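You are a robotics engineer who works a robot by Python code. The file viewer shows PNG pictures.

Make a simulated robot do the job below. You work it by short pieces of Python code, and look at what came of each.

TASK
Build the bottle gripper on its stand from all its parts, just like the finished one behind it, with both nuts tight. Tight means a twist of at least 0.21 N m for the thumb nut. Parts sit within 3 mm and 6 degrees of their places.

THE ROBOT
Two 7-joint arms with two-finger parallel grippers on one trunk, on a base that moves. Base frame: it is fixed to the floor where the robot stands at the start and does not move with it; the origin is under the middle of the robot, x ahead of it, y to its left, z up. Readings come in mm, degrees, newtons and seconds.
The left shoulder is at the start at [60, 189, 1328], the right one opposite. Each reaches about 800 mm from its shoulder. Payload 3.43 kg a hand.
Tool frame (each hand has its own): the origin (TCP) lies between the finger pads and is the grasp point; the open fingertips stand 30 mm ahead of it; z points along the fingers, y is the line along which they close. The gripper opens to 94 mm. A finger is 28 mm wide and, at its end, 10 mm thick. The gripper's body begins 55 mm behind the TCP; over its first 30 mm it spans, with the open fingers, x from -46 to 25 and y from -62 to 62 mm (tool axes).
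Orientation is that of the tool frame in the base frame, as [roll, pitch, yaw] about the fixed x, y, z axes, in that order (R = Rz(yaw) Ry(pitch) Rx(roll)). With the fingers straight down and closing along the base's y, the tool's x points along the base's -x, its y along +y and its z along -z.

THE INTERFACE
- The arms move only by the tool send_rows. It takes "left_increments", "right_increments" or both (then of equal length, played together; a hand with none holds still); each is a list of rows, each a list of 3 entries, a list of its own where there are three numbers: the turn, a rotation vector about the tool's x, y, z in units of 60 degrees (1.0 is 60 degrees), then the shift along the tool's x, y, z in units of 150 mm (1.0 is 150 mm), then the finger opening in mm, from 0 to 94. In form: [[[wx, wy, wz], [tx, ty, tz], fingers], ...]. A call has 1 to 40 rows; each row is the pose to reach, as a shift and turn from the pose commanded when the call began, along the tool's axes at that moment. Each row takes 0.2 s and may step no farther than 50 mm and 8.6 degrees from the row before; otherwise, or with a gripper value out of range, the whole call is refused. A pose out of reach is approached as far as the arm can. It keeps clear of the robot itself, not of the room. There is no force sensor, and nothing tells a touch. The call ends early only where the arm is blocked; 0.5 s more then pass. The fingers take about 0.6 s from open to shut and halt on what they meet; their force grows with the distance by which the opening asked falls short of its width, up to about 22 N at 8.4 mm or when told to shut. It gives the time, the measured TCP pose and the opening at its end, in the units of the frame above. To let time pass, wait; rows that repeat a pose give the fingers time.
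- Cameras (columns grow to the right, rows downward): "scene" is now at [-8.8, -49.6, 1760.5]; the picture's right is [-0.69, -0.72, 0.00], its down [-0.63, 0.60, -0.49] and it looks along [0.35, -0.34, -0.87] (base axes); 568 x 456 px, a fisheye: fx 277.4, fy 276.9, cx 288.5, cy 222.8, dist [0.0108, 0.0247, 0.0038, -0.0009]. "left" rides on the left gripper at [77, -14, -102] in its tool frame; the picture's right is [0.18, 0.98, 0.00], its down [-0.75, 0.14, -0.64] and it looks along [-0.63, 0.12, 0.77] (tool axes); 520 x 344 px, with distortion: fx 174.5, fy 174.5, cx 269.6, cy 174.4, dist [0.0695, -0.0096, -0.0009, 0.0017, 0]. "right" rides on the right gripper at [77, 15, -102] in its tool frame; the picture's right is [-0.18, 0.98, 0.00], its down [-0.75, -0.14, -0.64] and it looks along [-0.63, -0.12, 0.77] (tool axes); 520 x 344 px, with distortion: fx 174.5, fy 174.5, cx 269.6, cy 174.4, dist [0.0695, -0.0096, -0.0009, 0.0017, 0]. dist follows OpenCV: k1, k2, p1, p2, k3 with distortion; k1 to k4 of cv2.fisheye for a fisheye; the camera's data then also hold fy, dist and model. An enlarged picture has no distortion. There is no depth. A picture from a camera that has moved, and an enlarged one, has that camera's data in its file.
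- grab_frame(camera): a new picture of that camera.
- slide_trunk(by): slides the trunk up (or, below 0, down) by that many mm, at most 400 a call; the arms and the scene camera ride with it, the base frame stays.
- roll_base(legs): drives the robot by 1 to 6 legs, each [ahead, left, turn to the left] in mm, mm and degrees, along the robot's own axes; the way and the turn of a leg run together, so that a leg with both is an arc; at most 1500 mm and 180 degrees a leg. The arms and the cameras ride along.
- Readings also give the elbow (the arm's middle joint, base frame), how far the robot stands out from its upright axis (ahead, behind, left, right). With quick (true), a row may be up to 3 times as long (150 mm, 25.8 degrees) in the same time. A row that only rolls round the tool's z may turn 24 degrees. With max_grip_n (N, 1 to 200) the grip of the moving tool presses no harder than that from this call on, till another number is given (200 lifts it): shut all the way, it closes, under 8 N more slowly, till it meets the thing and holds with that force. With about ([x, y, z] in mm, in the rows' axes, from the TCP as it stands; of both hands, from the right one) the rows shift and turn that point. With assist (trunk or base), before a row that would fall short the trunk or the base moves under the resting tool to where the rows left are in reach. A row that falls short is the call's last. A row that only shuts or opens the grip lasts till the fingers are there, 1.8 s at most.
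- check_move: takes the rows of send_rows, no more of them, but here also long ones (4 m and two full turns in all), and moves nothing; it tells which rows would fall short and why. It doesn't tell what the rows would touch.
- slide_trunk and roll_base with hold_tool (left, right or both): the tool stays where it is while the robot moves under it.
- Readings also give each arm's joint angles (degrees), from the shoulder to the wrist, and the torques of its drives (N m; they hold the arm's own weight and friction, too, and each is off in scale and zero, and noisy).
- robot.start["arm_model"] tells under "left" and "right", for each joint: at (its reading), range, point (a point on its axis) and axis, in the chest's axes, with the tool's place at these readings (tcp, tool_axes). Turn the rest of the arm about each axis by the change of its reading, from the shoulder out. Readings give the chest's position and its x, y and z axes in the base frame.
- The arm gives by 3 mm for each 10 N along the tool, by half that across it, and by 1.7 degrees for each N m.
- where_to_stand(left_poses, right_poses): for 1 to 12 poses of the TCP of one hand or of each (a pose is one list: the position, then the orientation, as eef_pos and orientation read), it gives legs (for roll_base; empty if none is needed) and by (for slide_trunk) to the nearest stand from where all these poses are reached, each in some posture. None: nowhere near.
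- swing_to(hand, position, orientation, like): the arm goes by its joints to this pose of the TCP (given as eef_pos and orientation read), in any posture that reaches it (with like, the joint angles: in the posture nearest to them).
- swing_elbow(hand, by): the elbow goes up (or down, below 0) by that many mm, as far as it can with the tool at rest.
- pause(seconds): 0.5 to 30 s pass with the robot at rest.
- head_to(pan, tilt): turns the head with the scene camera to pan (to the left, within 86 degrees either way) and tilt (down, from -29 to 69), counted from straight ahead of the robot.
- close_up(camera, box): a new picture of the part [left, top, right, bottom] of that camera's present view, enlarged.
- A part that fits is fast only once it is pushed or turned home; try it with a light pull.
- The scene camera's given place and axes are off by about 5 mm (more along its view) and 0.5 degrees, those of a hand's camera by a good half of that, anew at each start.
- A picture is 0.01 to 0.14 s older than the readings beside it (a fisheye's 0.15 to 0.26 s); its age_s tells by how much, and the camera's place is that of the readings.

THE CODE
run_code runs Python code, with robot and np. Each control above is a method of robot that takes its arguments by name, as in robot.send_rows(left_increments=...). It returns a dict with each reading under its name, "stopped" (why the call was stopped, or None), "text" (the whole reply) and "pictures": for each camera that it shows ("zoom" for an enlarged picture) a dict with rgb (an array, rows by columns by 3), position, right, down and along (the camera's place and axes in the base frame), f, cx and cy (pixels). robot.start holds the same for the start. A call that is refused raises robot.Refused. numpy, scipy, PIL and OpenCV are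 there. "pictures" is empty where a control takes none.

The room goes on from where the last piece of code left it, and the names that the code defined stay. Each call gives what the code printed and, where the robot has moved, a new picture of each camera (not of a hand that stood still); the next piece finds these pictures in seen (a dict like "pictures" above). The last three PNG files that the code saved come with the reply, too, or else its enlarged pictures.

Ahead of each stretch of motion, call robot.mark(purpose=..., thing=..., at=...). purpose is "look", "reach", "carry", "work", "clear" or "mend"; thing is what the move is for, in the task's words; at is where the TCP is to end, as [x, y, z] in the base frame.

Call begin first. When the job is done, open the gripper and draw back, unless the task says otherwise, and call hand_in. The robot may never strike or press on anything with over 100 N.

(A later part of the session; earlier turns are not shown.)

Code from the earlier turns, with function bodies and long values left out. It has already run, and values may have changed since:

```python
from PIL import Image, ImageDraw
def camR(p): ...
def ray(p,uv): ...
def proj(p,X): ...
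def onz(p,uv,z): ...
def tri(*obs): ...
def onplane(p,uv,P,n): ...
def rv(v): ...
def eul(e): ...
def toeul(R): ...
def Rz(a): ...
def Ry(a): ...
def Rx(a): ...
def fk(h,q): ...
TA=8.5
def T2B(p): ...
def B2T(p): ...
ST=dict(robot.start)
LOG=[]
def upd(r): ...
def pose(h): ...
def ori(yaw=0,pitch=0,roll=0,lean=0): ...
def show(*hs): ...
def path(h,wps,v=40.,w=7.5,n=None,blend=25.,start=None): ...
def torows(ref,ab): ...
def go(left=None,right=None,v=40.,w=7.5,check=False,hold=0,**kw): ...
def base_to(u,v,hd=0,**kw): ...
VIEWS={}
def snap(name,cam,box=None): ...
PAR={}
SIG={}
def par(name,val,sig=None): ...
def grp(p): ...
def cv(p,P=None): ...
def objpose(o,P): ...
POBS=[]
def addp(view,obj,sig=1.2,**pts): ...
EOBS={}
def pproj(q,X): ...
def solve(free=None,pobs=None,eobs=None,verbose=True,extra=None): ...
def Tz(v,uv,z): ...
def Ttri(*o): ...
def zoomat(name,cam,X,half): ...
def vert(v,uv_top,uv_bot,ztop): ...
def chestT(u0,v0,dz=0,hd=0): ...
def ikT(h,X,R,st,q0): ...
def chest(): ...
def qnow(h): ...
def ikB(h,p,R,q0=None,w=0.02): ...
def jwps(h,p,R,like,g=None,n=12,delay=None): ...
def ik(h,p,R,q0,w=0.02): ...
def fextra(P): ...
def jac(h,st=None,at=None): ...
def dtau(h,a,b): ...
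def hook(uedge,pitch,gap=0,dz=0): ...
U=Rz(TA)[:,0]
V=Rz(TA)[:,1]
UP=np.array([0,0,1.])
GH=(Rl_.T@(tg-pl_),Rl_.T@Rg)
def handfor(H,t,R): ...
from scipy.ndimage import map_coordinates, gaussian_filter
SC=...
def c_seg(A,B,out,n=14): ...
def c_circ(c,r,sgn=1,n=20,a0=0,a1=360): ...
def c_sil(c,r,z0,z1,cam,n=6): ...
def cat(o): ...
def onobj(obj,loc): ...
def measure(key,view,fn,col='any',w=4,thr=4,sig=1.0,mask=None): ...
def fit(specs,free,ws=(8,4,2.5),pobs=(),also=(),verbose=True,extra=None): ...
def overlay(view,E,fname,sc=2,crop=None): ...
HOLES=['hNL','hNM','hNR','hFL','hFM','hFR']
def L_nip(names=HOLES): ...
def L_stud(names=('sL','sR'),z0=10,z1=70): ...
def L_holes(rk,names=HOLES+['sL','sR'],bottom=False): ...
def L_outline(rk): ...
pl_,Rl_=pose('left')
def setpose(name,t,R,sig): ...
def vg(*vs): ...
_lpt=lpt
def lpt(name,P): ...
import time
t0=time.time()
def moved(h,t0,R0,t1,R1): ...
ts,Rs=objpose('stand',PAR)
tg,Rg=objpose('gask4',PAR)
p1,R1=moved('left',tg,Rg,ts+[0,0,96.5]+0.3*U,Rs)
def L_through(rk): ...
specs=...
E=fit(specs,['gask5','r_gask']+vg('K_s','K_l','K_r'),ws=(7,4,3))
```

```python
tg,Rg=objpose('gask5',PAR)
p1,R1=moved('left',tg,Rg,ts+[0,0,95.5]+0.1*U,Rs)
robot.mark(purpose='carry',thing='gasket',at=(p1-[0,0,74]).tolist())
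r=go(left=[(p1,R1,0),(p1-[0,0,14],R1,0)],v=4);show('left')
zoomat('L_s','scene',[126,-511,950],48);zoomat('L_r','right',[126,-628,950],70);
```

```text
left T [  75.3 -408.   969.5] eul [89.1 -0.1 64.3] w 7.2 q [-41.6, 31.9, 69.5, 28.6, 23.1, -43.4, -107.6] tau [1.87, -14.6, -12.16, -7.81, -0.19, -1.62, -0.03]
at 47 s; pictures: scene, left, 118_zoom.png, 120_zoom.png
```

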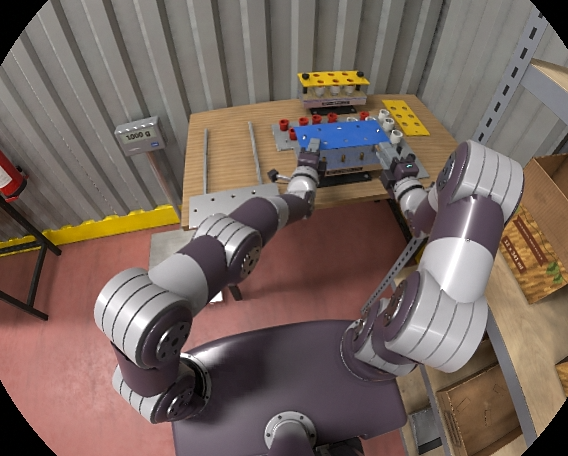

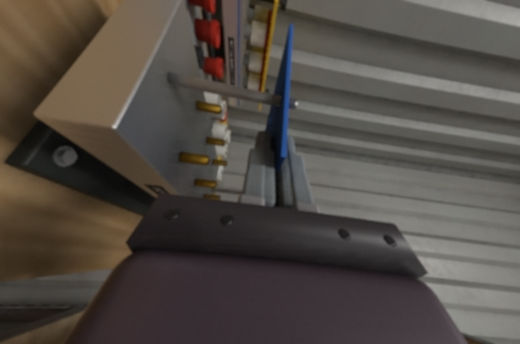

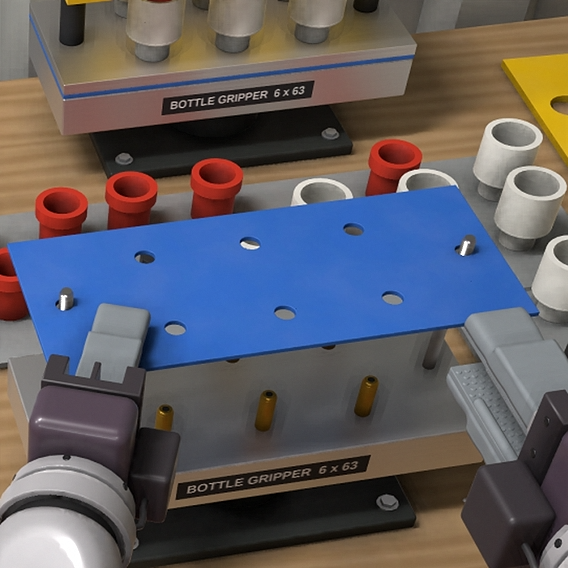

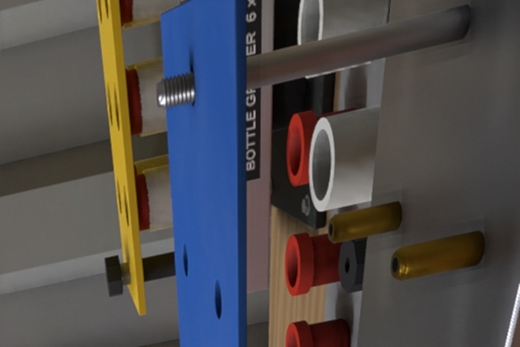

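```python
p,R=pose('left')
r=go(left=[(p-[0,0,50]+0.3*U,R,0)],v=12)
p,R=pose('left');r=go(left=[(p-[0,0,8.5],R,0)],v=3);show('left')
zoomat('M_s','scene',[126,-511,910],48);zoomat('M_l','left',[100,-410,905],110);
```

```text
left T [  75.6 -407.6  911.2] eul [89.2 -0.3 64.5] w 7.2 q [-41.6, 42.9, 67.0, 25.0, 21.4, -47.9, -105.1] tau [2.3, -14.57, -11.64, -7.93, -0.3, -1.6, 0.02]
at 50 s; pictures: scene, left, 125_zoom.png, 127_zoom.png
```

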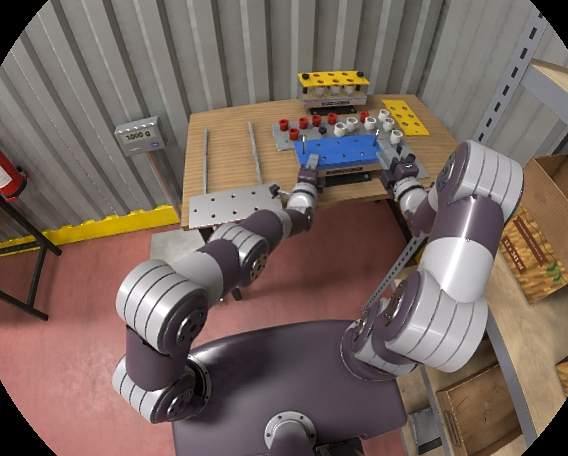

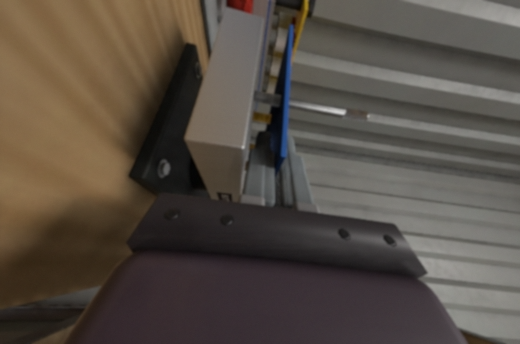

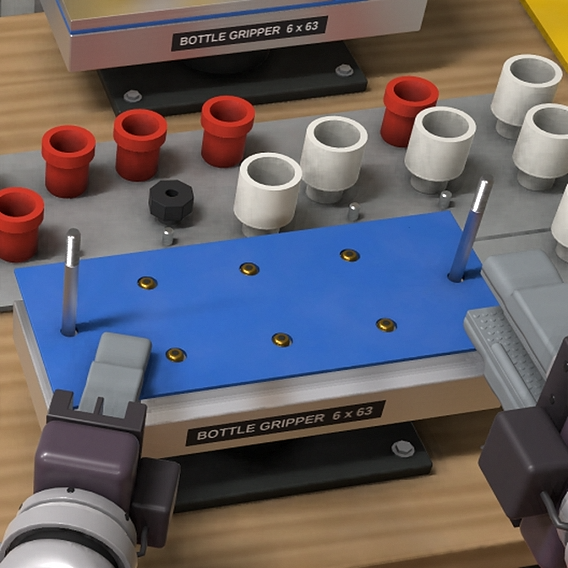

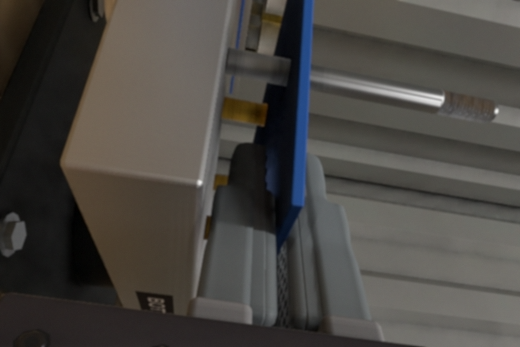

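```python
p,R=pose('left');zt=R[:,2]
robot.mark(purpose='clear',thing='gasket',at=(p-60*zt).tolist())
r=go(left=[(None,None,13)],hold=1)
r=go(left=[(p-18*zt,R,13),(p-28*zt-4*UP,R,13),(p-60*zt-4*UP,R,13)],v=7);show('left')
zoomat('N_s','scene',[126,-511,900],48);zoomat('N_l','left',[100,-410,895],100);zoomat('N_r','right',[126,-560,895],90);
```

```text
left T [  20.7 -381.1  906. ] eul [89.3 -0.2 64.3] w 13.2 q [-43.9, 28.4, 80.5, 34.4, 21.9, -56.2, -103.0] tau [1.67, -11.89, -10.37, -6.39, -0.19, -1.39, -0.07]
at 54 s; pictures: scene, left, 132_zoom.png, 134_zoom.png, 136_zoom.png
```

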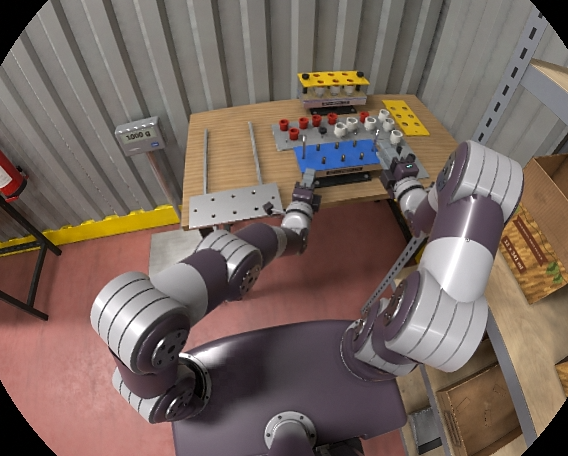

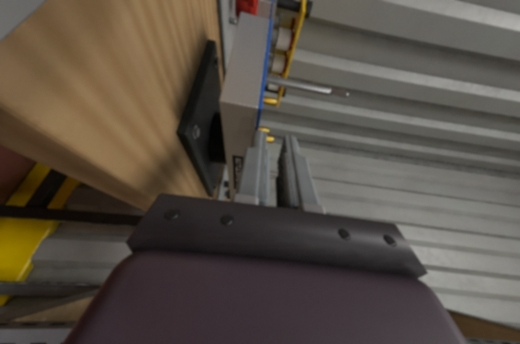

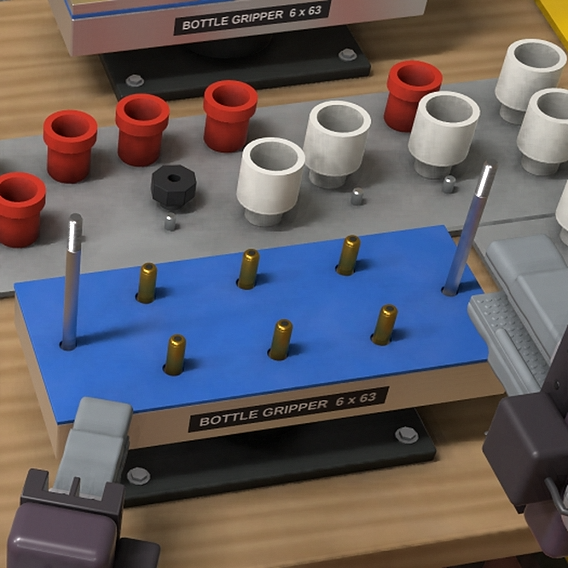

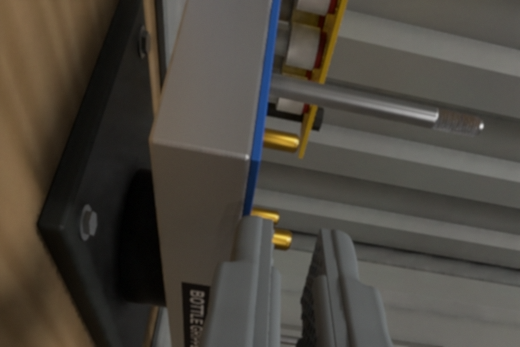

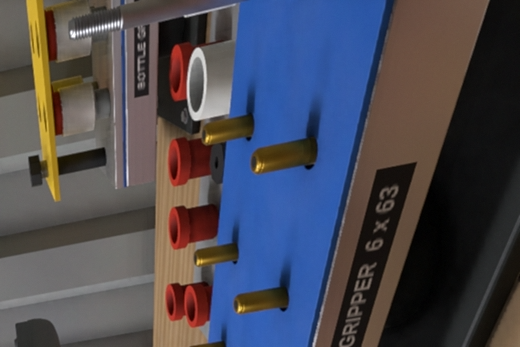

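```python
tg,Rg=objpose('grey3',PAR)
Rl=ori(-9+PAR['grey3'][3],90,90);tip=tg+Rg@[-59.4+23.3,18.5,-4];pl=tip-30*Rl[:,2];print(B2T(pl))
pre=pl-36*Rl[:,2]
wl=[(T2B([-35,-320,906]),ori(-20,90,90),18),(T2B([-72,-220,885]),ori(-14,90,90),20),(pre+[0,0,8]-15*V,Rl,20),(pre,Rl,20),(pl,Rl,19)]
r=go(left=wl,check=True,v=30)
GH2=(Rl.T@(tg-pl),Rl.T@Rg)
for dz in(115,25): 
    a,b=handfor(GH2,ts+[0,0,dz],Rs);print(B2T(a),ikB('left',a,b))
```

```text
[ -35.45 -136.75  838.32]
13 every row is in reach
[  60.22 -486.73 1000.26] (array([ -54.65,   55.1 ,   38.63,   23.44,   65.4 ,  -50.95, -143.98]), np.float64(0.006952511811444112))
[  60.22 -486.73  910.26] (array([ -54.65,   71.24,   33.33,   17.54,   61.95,  -53.14, -138.38]), np.float64(0.002871743853593786))
at 54 s; pictures: scene
```

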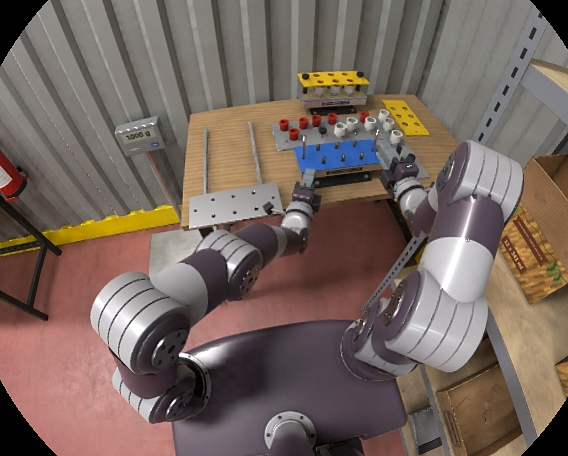

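```python
robot.mark(purpose='reach',thing='grey plate',at=pl.tolist())
r=go(left=wl[:-1],v=30);show('left')
zoomat('O_l','left',[-25,-135,838],60);snap('O_up','scene',[440,0,568,200]);snap('O_sh','scene',[340,130,568,400]);
```

```text
left T [ -70.7 -130.5  836.7] eul [89.8  0.1 81. ] w 19.4 q [-25.3, 22.6, 96.1, 64.9, 15.9, -93.7, -88.9] tau [1.73, -7.85, -7.19, -3.14, -0.03, -1.37, -0.08]
at 57 s; pictures: scene, left, 142_zoom.png, 143_zoom.png, 144_zoom.png
```

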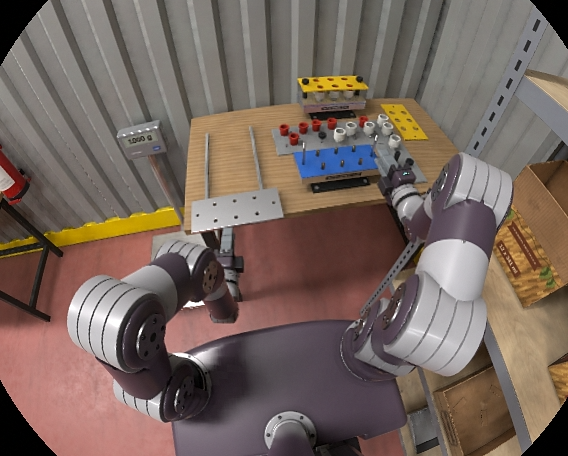

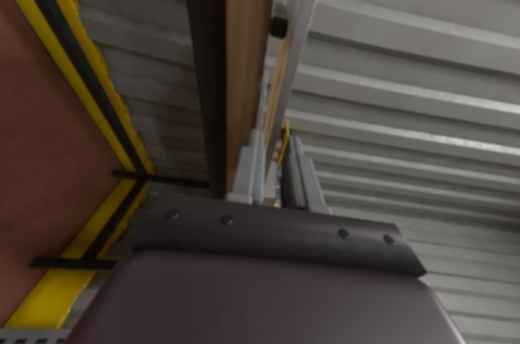

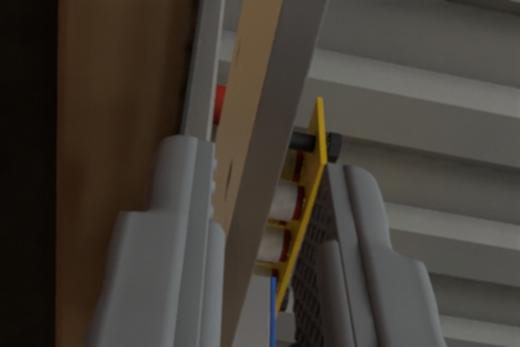

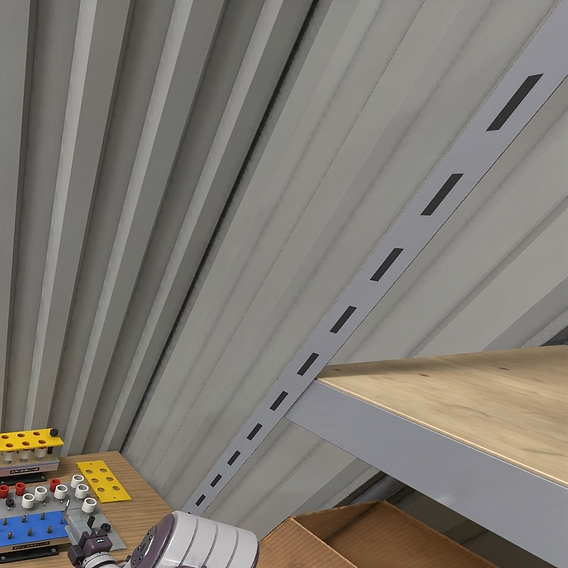

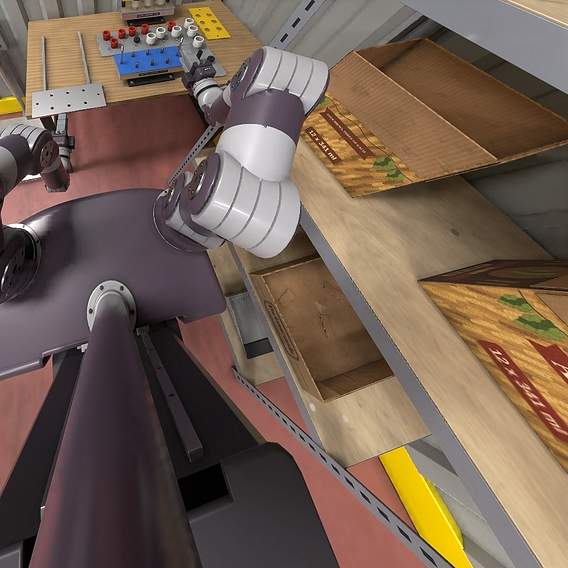

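```python
show();print(B2T(ST['chest position']))
p,R=pose('left');q=cv('O_l')
X=onplane(q,[(327,0),(283,172),(282,0),(243,165)],tg+Rg@[-59.4,0,0],Rg[:,0]);print(B2T(X),((X-p)@R)[:,1])
def vline(obs):
    A=[];b=[]
    for v,uv in obs:
        q=cv(v);d=ray(q,uv);n=np.array([-d[1],d[0]]);n/=np.linalg.norm(n);A.append(n);b.append(n@q['position'][:2])
    x=np.linalg.lstsq(np.array(A),np.array(b),rcond=None)[0];return B2T([x[0],x[1],0]),np.array(A)@x-b
print('upright far edge',vline([('O_up',(400,215)),('O_up',(240,430)),('roomR',(200,30)),('roomR',(170,190))]))
print('upright near edge',vline([('O_up',(440,225)),('O_up',(255,450)),('roomR',(232,30)),('roomR',(188,190))]))
Pu=vline([('O_up',(400,215)),('roomR',(200,30))])[0]
print('boards',B2T(onplane(cv('O_up'),[(316,378),(285,416)],T2B(Pu),V)),B2T(onplane(cv('O_sh'),[(300,200),(420,405),(245,270),(330,440)],T2B(Pu),V)))
```

```text
left T [ -70.7 -130.5  836.7] eul [89.8  0.1 81. ] w 19.4 q [-25.3, 22.6, 96.1, 64.9, 15.9, -93.7, -88.9] tau [1.73, -7.85, -7.19, -3.14, -0.03, -1.37, -0.08]
right T [ -47.1 -561.5 1029.9] eul [-90.2   0.  -90.2] w 20.1 q [40.2, -7.4, 68.6, 97.8, -41.8, -73.9, -76.3] tau [-0.37, -10.8, -7.05, -3.21, 0.26, -0.96, -0.12]
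[-515.4  -203.25 1068.8 ]
[[ -28.9   -94.35  841.25]
 [ -29.09 -131.1   841.98]
 [ -28.91  -95.91  833.69]
 [ -29.09 -131.12  833.53]] [ 4.5   5.15 -3.06 -3.31]
upright far edge (array([-155.87, -685.13,    0.  ]), array([-0.08,  0.08,  0.14, -0.14]))
upright near edge (array([-183.9 , -700.09,    0.  ]), array([-0.72,  1.02,  3.79, -4.09]))
boards [[-196.26 -684.13 1372.59]
 [-197.11 -684.13 1332.65]] [[-477.93 -684.13  951.2 ]
 [-801.45 -684.13  917.24]
 [-631.99 -684.13  531.01]
 [-983.25 -684.13  570.77]]
at 57 s; pictures: none, as the robot has not moved
```

```python
p,R=pose('left');tgt=pl.copy();tgt[2]=p[2]+0.9
r=go(left=[(tgt,Rl,18)],v=12)
r=go(left=[(None,None,0)],hold=2);show('left');before=dict(ST)
p,R=pose('left')
robot.mark(purpose='carry',thing='grey plate',at=handfor(GH2,ts+[0,0,25],Rs)[0].tolist())
r=go(left=[(p+14*UP,R,0)],v=4);show('left')
zoomat('P_s','scene',[30,-160,850],60);snap('P_l','left',[220,0,350,215]);
```

```text
left T [ -35.1 -138.6  838.1] eul [90.   0.  80.6] w 8.2 q [-22.9, 25.9, 91.6, 61.0, 13.1, -88.5, -90.4] tau [1.68, -9.99, -8.4, -4.24, -0.1, -1.84, -0.08]
left T [ -34.7 -137.4  850.4] eul [90.3  0.3 80.5] w 8.2 q [-23.0, 21.5, 91.6, 64.5, 13.3, -87.4, -90.3] tau [2.09, -11.53, -10.5, -6.05, -0.12, -3.13, 0.04]
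at 61 s; pictures: scene, left, 150_zoom.png, 151_zoom.png
```

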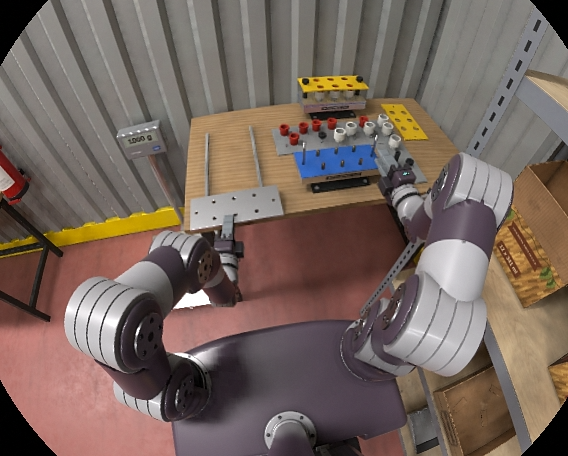

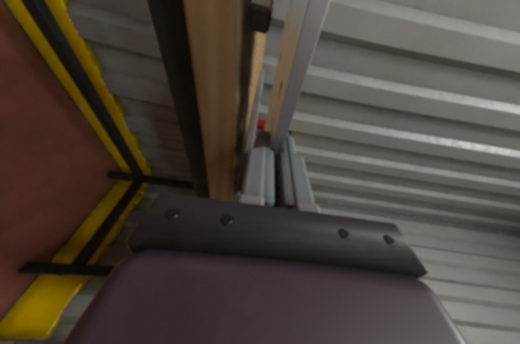

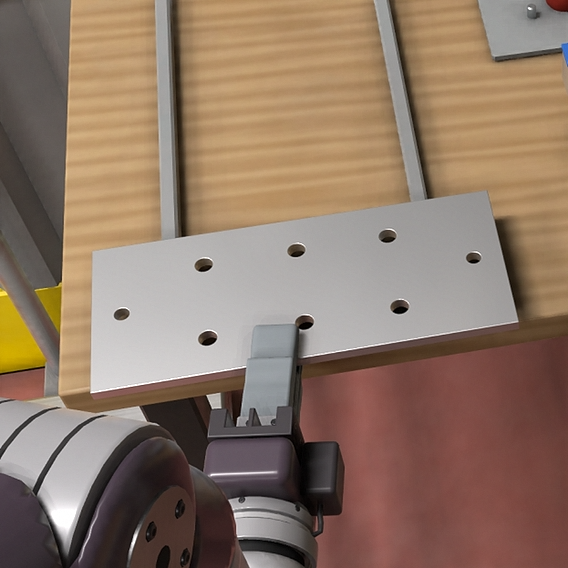

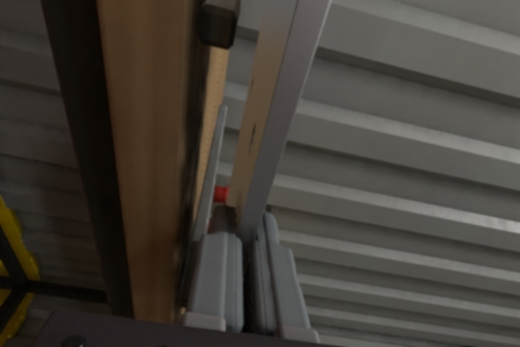

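```python
par('grey4',[30,-160,853,-0.3,0,0],[3,3,5,2,5,5])
addp('P_s','grey4',cFL=(93,252),cNL=(91,392),cNR=(518,321),cFR=(486,191),sL=(121.5,313.7),sR=(473.7,257.5),hFL=(203.7,264),hFM=(296,249.5),hFR=(387.5,235.5),hNL=(208,337.5),hNR=(399.7,306),sig=.7)
def L_edges(rk,which):
    "named edges: side N/F/L/R + t/b"
    def f(P,cam):
        p,W,L,e=P['dim'];o=[]
        for k in which:
            A,B,out={'N':((-W,-L),(-W,L),(-1,0)),'F':((W,-L),(W,L),(1,0)),'L':((-W,L),(W,L),(0,1)),'R':((-W,-L),(W,-L),(0,-1))}[k[0]]
            z=0 if k[1]=='t' else -P[rk][2];o.append(c_seg(A+(z,),B+(z,),out+(0,),40 if out[0] else 16))
        return cat(o)
    return f
solve(free=['grey4'],pobs=POBS[-1:])
E=fit([('P_l',onobj('grey4',L_edges('r_grey',['Nt','Nb','Fb'])),'any','e',dict(mask=lambda u:u[1]<195,thr=2))],['grey4'],pobs=POBS[-1:],ws=(8,4))
overlay('P_l',E,'o1.png')
tg,Rg=objpose('grey4',PAR);p,R=pose('left');GH2=(R.T@(tg-p),R.T@Rg)
pt,Rt=handfor(GH2,ts+[0,0,110],Rs);print(B2T(pt),toeul(Rz(-TA)@Rt))
wl=[(p+60*UP+5*U,R,0),(T2B([10,-230,1000]),Rt,0),(pt+[0,0,10]+60*V-10*U,Rt,0),(pt,Rt,0)]
wr=[(T2B([-20,-600,1000]),None,20),(T2B([-5,-612,975]),None,20)]
r=go(left=wl,right=wr,v=24,check=True)
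```

```text
grey4 [  31.45 -160.13  853.46   -0.18    0.84    0.03] +- [0.7  0.17 0.85 0.19 0.3  0.25]
rms [('P_s', 0.5)] [('J_s', 81, 0.39), ('J_s', 40, 0.28), ('J_l', 51, 0.2), ('J_r', 57, 0.26), ('J_l2', 20, 0.24), ('J_r2', 20, 0.36), ('J_l2', 26, 0.5), ('J_r2', 31, 0.25), ('J_r', 35, 0.38), ('J_l2', 15, 0.26), ('J_r2', 24, 0.36), ('J_s', 21, 0.1), ('K_s', 81, 0.14), ('K_s', 96, 0.16), ('K_s', 32, 0.15), ('K_l', 1, 0.02), ('K_r', 20, 0.41), ('K_l', 24, 0.17), ('K_r', 31, 0.11), ('K_l', 2, 0.47), ('K_r', 23, 0.44), ('K_s', 21, 0.23)]
grey4 [  30.42 -160.26  854.77   -0.18    0.64    0.03] +- [0.24 0.14 0.21 0.13 0.12 0.16]
rms [('P_s', 0.6)] [('P_l', 33, 0.22)]
[  60.82 -487.26  994.15] [89.67  0.23 80.18]
21 every row is in reach
at 61 s; pictures: scene, o1.png
```

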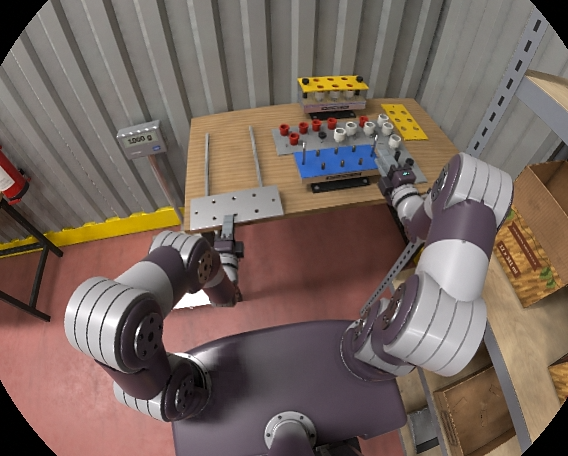

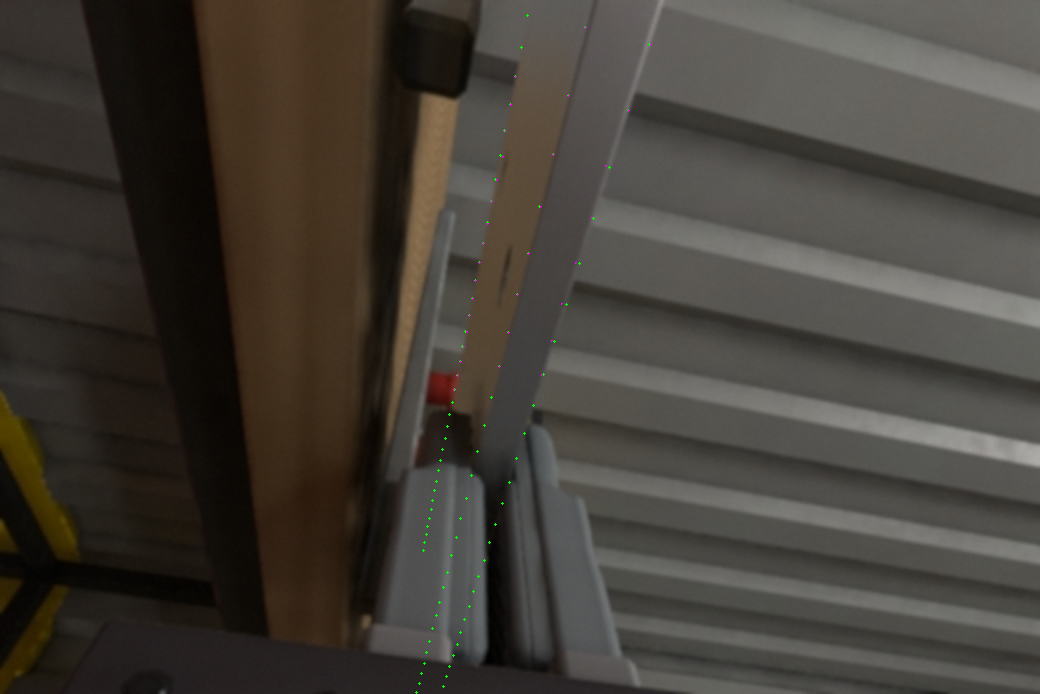

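```python
wl=[(p+70*UP+5*U,R,0),(T2B([0,-185,1000]),Rt,0),(pt+[0,0,10]+60*V-10*U,Rt,0),(pt,Rt,0)]
wr=[(T2B([12,-610,978]),ori(-8,90,-90),20)]
r=go(left=wl,right=wr,v=24,hold=1);show()
zoomat('Q_s','scene',[126,-511,960],48);zoomat('Q_l','left',[126,-440,950],100);zoomat('Q_r','right',[126,-600,950],90);
```

```text
left T [  58.7 -487.7  995.8] eul [89.4  0.  80. ] w 8.2 q [-54.7, 58.4, 31.7, 33.9, 59.9, -54.3, -135.8] tau [1.79, -20.01, -15.55, -10.77, -1.22, -2.32, -0.01]
right T [  14.2 -609.8  978.8] eul [-90.1   0.2 -97.7] w 20.1 q [35.7, 11.3, 67.9, 79.3, -29.5, -71.1, -79.6] tau [-0.36, -15.27, -7.65, -3.34, 0.17, -0.95, -0.08]
at 67 s; pictures: scene, right, left, 157_zoom.png, 159_zoom.png, 161_zoom.png
```

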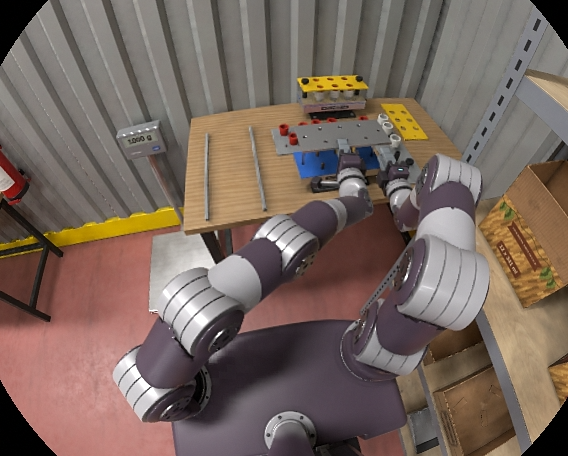

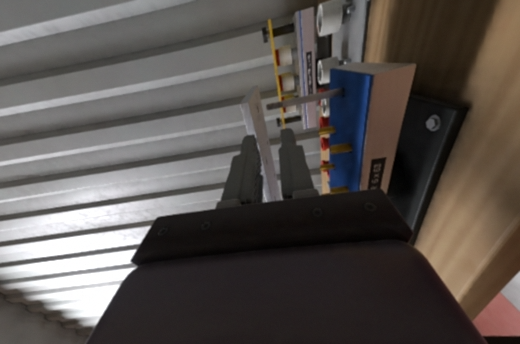

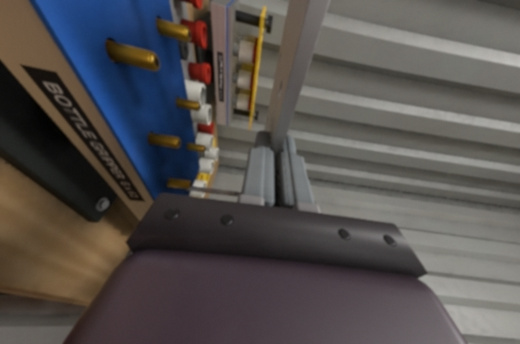

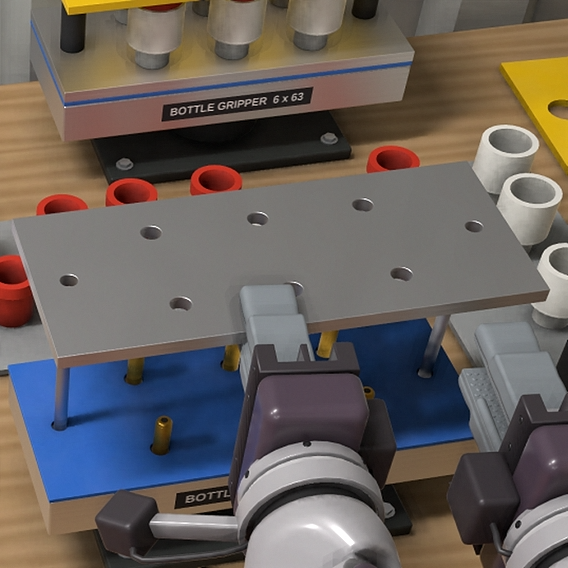

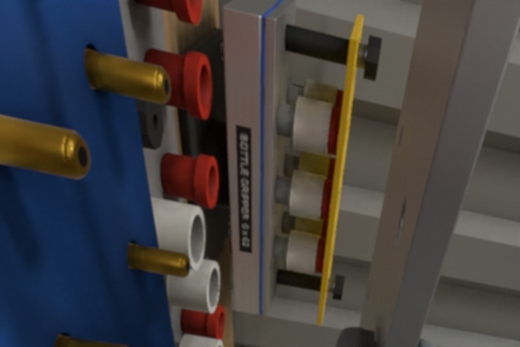

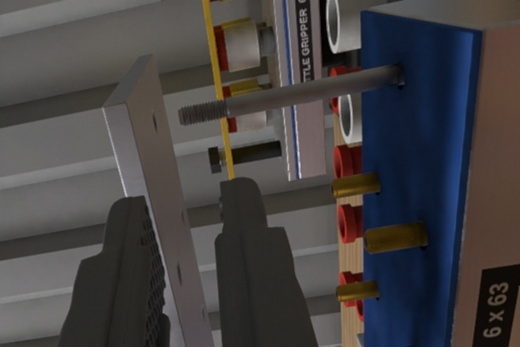

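```python
def lpt(name,P):
    if name[0]=='u': return _lpt('s'+name[1:],P)-[0,0,P['r_gask'][2]]
    if name[0] in'gy' : return _lpt(name[1:],P)-[0,0,P['r_grey' if name[0]=='g' else 'r_yel'][2]]
    return _lpt(name,P)
for g in vg('Q_s','Q_l','Q_r'): SIG[g][:]=[.9,.9,.9,.1,.1,.1]
p,R=pose('left');setpose('grey5',p+R@GH2[0],R@GH2[1],[3,3,3,2,2,2])
n0=len(POBS)
addp('Q_s','grey5',cFL=(11,219),cNL=(58,358),cNR=(549,291),cFR=(470,161),sL=(68.5,280.3),sR=(473.3,226.3),hFL=(150.5,232.3),hFM=(257,218.3),hFR=(362.3,204.5),hNL=(180.7,303),hNR=(401.3,273),sig=.7)
addp('Q_s','stand',nNL=(164,421),sig=.7)
addp('Q_r','grey5',cNR=(103,109),gcNR=(126,103),gcFR=(153,54),gsR=(154.5,121),ghNR=(179.5,273))
addp('Q_r','stand',tR=(180,116),nNR=(365,241),nFR=(333,189),nFM=(337,294))
addp('Q_l','stand',nNL=(84,155),nFL=(167,85),nFM=(188,264))
solve(free=['grey5']+vg('Q_s','Q_l','Q_r'),pobs=POBS[n0:],eobs=[])
specs=[('Q_s',onobj('stand',L_nip(['hNL'])),'brass','nip'),('Q_s',onobj('stand',L_stud(['sL','sR'],8,32)),'any','stud'),('Q_s',onobj('grey5',L_edges('r_grey',['Ft','Lb','Rt','Nb'])),'any','e'),
 ('Q_l',onobj('stand',L_nip(['hNL','hFL','hFM'])),'brass','nip'),('Q_l',onobj('grey5',L_edges('r_grey',['Nt','Nb','Fb'])),'any','e',dict(thr=2)),
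 ('Q_r',onobj('stand',L_nip(['hNR','hFR','hFM'])),'brass','nip'),('Q_r',onobj('stand',L_stud(['sR'],15,68)),'any','stud'),('Q_r',onobj('grey5',L_edges('r_grey',['Nt','Nb','Fb','Rt'])),'any','e',dict(thr=2,mask=lambda u:u[1]<190 or u[0]>165))]
E=fit(specs,['grey5']+vg('Q_s','Q_l','Q_r'),pobs=POBS[n0:],ws=(4,2.5));print(PAR['stand'],[PAR[g] for g in vg('Q_s','Q_l','Q_r')])
overlay('Q_s',E,'o1.png');overlay('Q_r',E,'o2.png')
```

```text
grey5 [ 124.87 -510.62  999.69   -0.88   -0.67   -0.21] +- [0.61 0.3  0.4  0.13 0.17 0.14]
rms [('Q_s', 1.4), ('Q_s', 0.4), ('Q_r', 0.7), ('Q_r', 0.4), ('Q_l', 0.3)] []
grey5 [ 124.54 -510.59  999.65   -0.81   -0.53   -0.19] +- [0.29 0.13 0.2  0.09 0.06 0.07]
rms [('Q_s', 1.4), ('Q_s', 0.8), ('Q_r', 0.8), ('Q_r', 0.4), ('Q_l', 0.8)] [('Q_s', 10, 0.34), ('Q_s', 43, 0.14), ('Q_s', 103, 0.1), ('Q_l', 27, 0.92), ('Q_l', 33, 0.19), ('Q_r', 26, 0.45), ('Q_r', 22, 0.28), ('Q_r', 50, 0.18)]
[ 125.74 -510.49  889.26   -0.49] [array([-0.64,  1.17, -0.22,  0.05,  0.  , -0.02]), array([ 0.6 ,  0.3 , -0.23, -0.06, -0.02, -0.04]), array([-0.34, -0.25, -0.11, -0.  ,  0.01,  0.01])]
at 67 s; pictures: o1.png, o2.png
```

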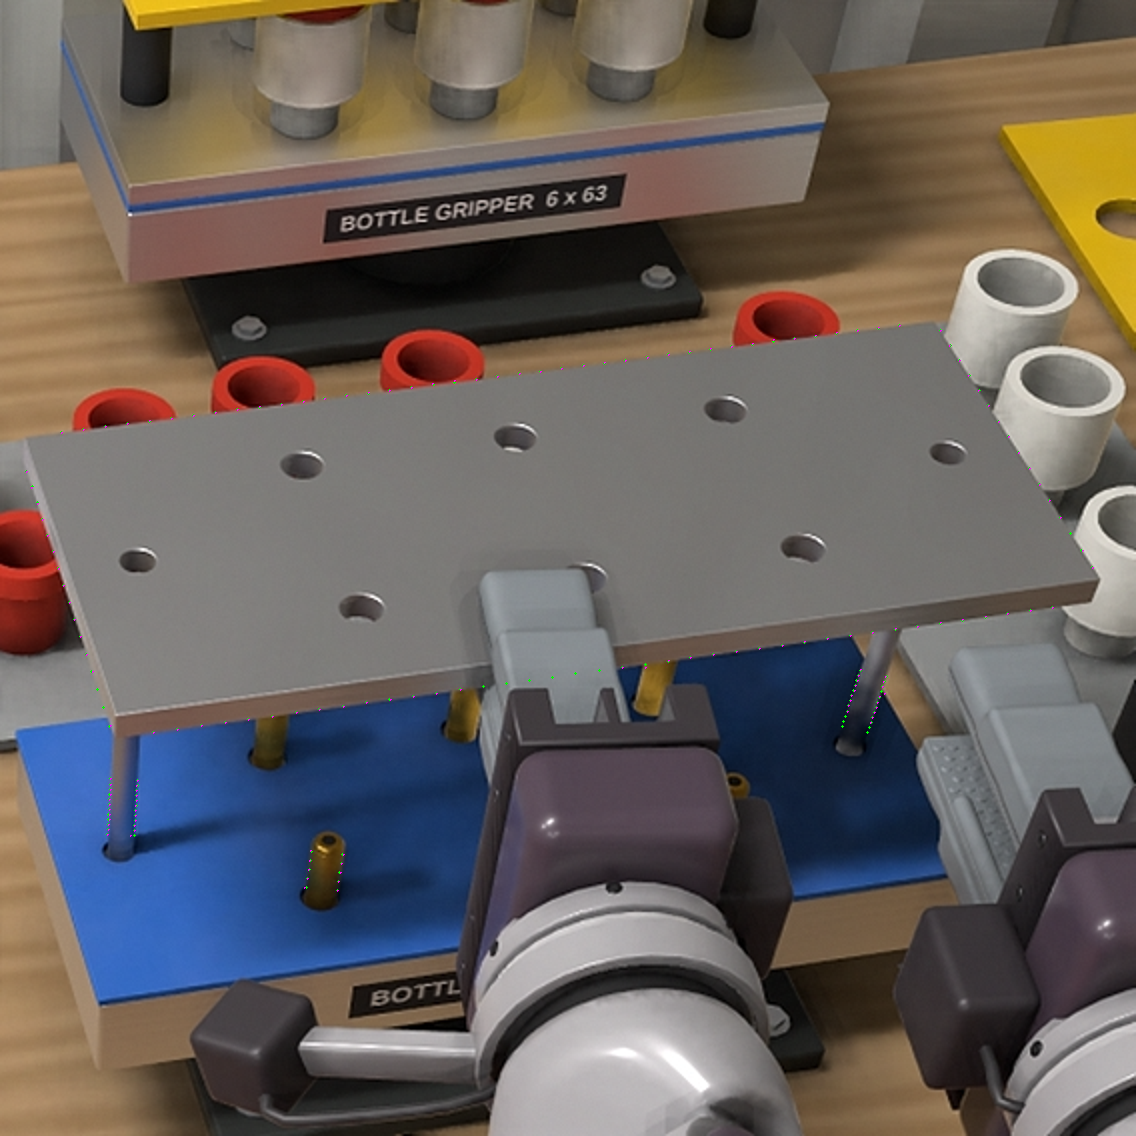

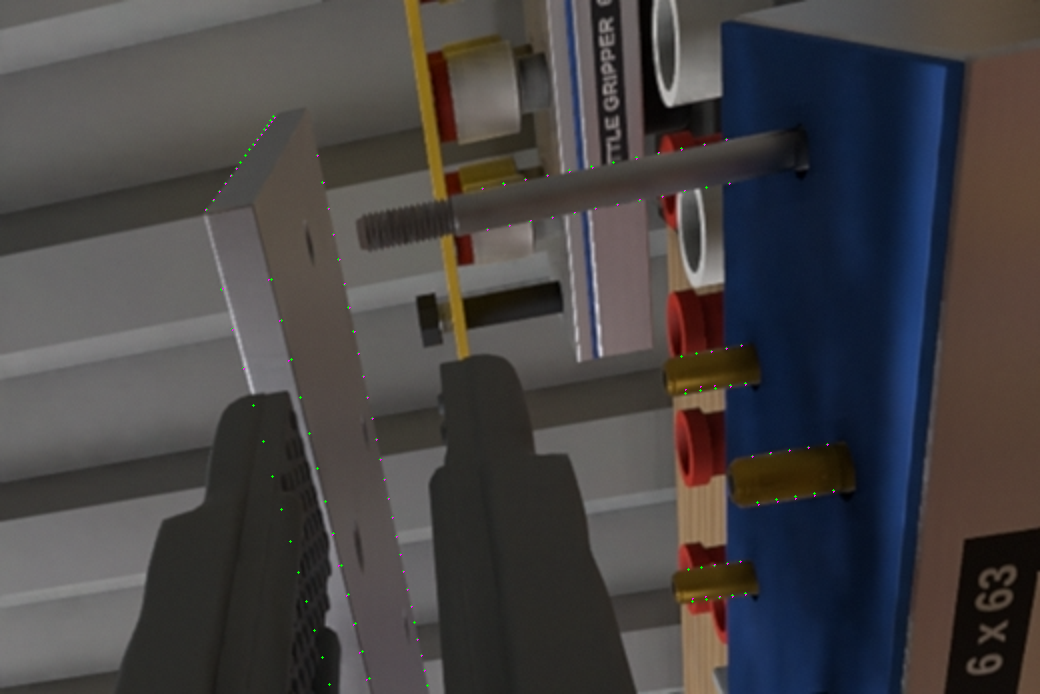

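```python
def grp(p):
    g='g_%s_%.2f'%(p['cam'],p['st']['t'])
    if g not in PAR: par(g,np.zeros(6),[.8]*3+[.09]*3)
    return g
tg,Rg=objpose('grey5',PAR)
p1,R1=moved('left',tg,Rg,ts+[0,0,102],Rs)
r=go(left=[(p1,R1,0)],v=4,hold=1);show('left')
zoomat('R_s','scene',[126,-511,960],48);zoomat('R_l','left',[126,-440,950],100);zoomat('R_r','right',[126,-600,950],90);
setpose('grey6',ts+[0,0,102],Rs,[3,3,3,2,2,2])
def gspecs(a,o): return [(a+'_s',onobj('stand',L_nip(['hNL'])),'brass','nip'),(a+'_s',onobj('stand',L_stud(['sL','sR'],8,24)),'any','stud'),(a+'_s',onobj(o,L_edges('r_grey',['Ft','Lb','Rt','Nb'])),'any','e'),
 (a+'_l',onobj('stand',L_nip(['hNL','hFL','hFM'])),'brass','nip'),(a+'_l',onobj(o,L_edges('r_grey',['Nt','Nb','Fb'])),'any','e',dict(thr=2)),
 (a+'_r',onobj('stand',L_nip(['hNR','hFR','hFM'])),'brass','nip'),(a+'_r',onobj('stand',L_stud(['sR'],15,68)),'any','stud'),(a+'_r',onobj(o,L_edges('r_grey',['Nt','Nb','Fb','Rt'])),'any','e',dict(thr=2,mask=lambda u:u[1]<180))]
E=fit(gspecs('R','grey6'),['grey6']+vg('R_s','R_l','R_r'),ws=(8,4,2.5));print(PAR['stand'],[PAR[g] for g in vg('R_s','R_l','R_r')])
overlay('R_s',E,'o1.png',sc=1);overlay('R_r',E,'o2.png')
```

```text
left T [  59.9 -488.6  988.3] eul [90.2 -0.4 80.6] w 8.2 q [-55.0, 60.1, 30.4, 33.4, 61.3, -54.2, -137.1] tau [2.31, -20.92, -15.08, -10.49, -1.3, -2.15, 0.03]
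grey6 [ 125.86 -510.54  992.11   -0.5     0.04    0.24] +- [0.48 0.22 0.54 0.13 0.07 0.1 ]
rms [] [('R_s', 10, 0.23), ('R_s', 42, 0.15), ('R_s', 91, 0.19), ('R_l', 28, 0.59), ('R_l', 31, 0.29), ('R_r', 26, 0.56), ('R_r', 20, 0.44), ('R_r', 24, 0.49)]
[ 125.74 -510.49  889.26   -0.49] [array([-0.12, -0.73,  0.13, -0.  ,  0.08,  0.04]), array([-0.14,  0.32,  0.47, -0.05, -0.04, -0.04]), array([ 0.16, -0.65,  0.58, -0.04, -0.03,  0.02])]
at 68 s; pictures: scene, left, o1.png, o2.png
```

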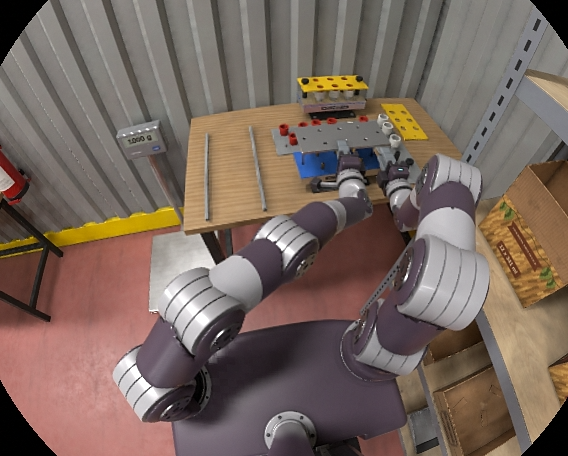

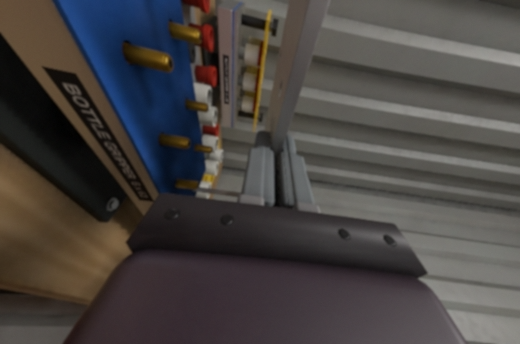

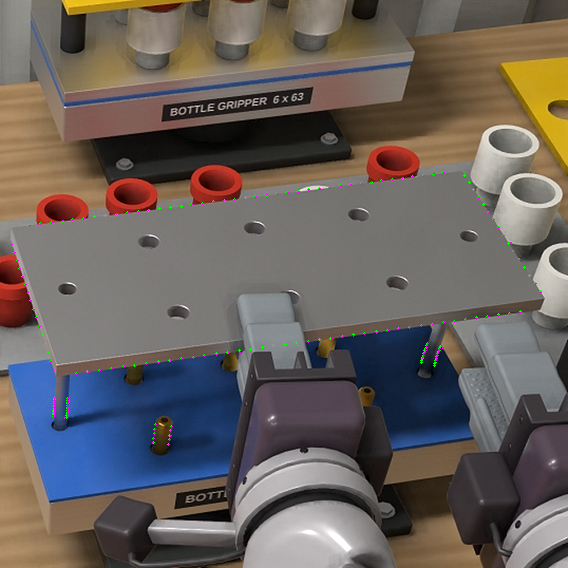

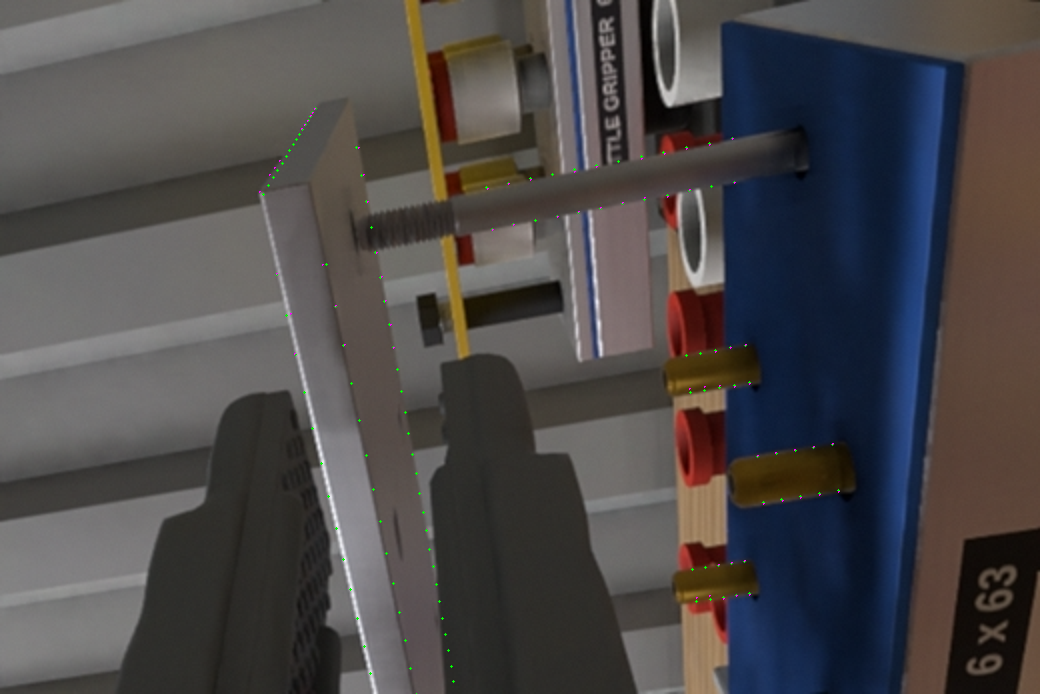

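```python
p,R=pose('left');R2=Rz(TA)@Rx(-0.2)@Rz(-TA)@R
r=go(left=[(p-14*UP,R2,0)],v=3);show('left')
if ST['left_joint torques'][1]<-18.5:
    p,R=pose('left');r=go(left=[(p-54*UP,R,0)],v=10);show('left')
    if ST['left_joint torques'][1]<-18.5:
        p,R=pose('left');r=go(left=[(p-11*UP,R,0)],v=3);show('left')
zoomat('S_s','scene',[126,-511,910],48);zoomat('S_l','left',[90,-480,900],80);
```

```text
left T [  60.6 -489.4  974.1] eul [90.  -0.2 80.4] w 8.3 q [-54.8, 62.7, 29.9, 32.0, 60.2, -54.6, -135.7] tau [2.65, -20.83, -14.96, -10.14, -1.31, -2.18, 0.08]
left T [  60.3 -488.9  951.1] eul [85.1  0.  80.9] w 16.3 q [-54.7, 73.7, 24.8, 25.8, 56.9, -57.8, -134.0] tau [-0.91, 10.95, 9.96, 11.54, 3.5, 6.23, 0.52]
at 74 s; pictures: scene, right, left, 174_zoom.png, 176_zoom.png
```

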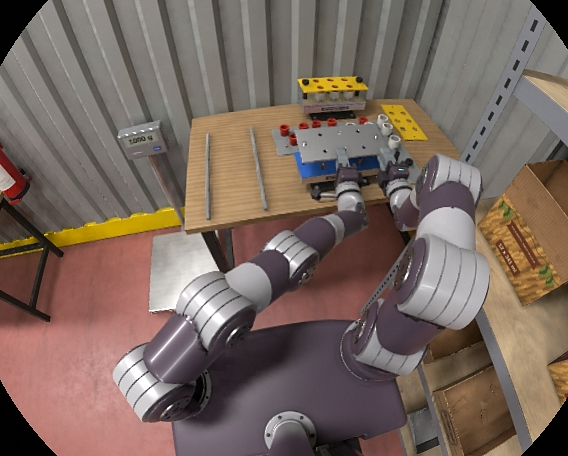

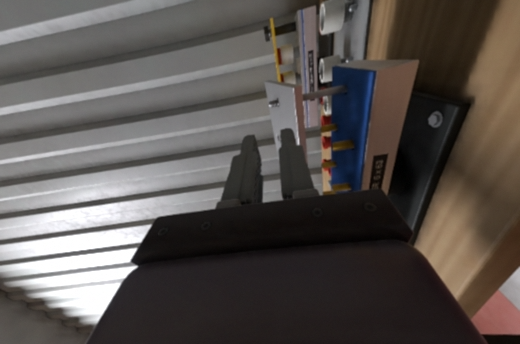

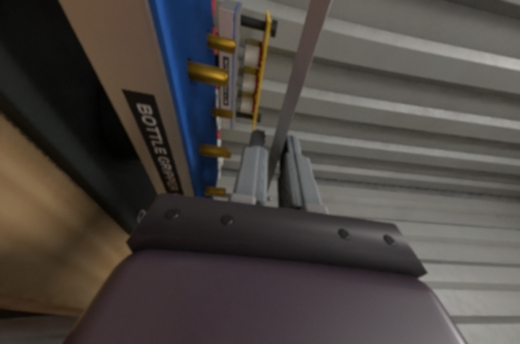

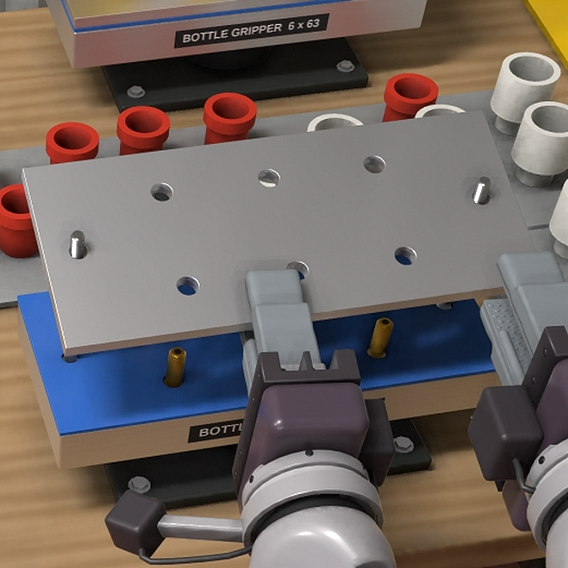

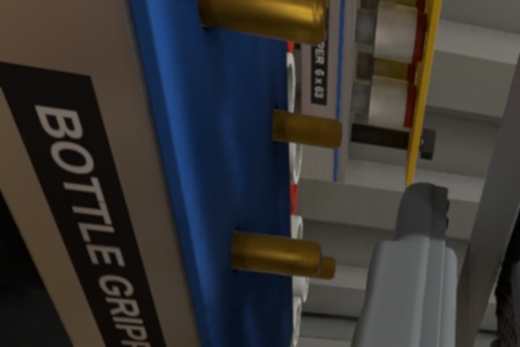

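```python
prev=LOG[-2];Rc_=eul(prev['left_orientation']);pc_=np.array(prev['left_eef_pos'])
robot.mark(purpose='mend',thing='grey plate',at=pc_.tolist())
rows=[[[0,0,0],(Rc_.T@(z*UP)/150).tolist(),0] for z in(6,14,22,30,36,41,45,48,50,51,51)]
r=upd(robot.send_rows(left_increments=rows));show('left')
zoomat('T_s','scene',[126,-511,960],48);zoomat('T_l','left',[90,-470,960],90);zoomat('T_r','right',[126,-620,965],55);
```

```text
left T [  60.4 -487.8  971.1] eul [90.9 -0.1 80.5] w 7.7 q [-54.8, 62.7, 28.8, 33.9, 60.7, -54.2, -135.4] tau [1.98, -20.22, -15.61, -10.75, -1.12, -2.39, -0.05]
at 77 s; pictures: scene, right, left, 180_zoom.png, 182_zoom.png, 184_zoom.png
```

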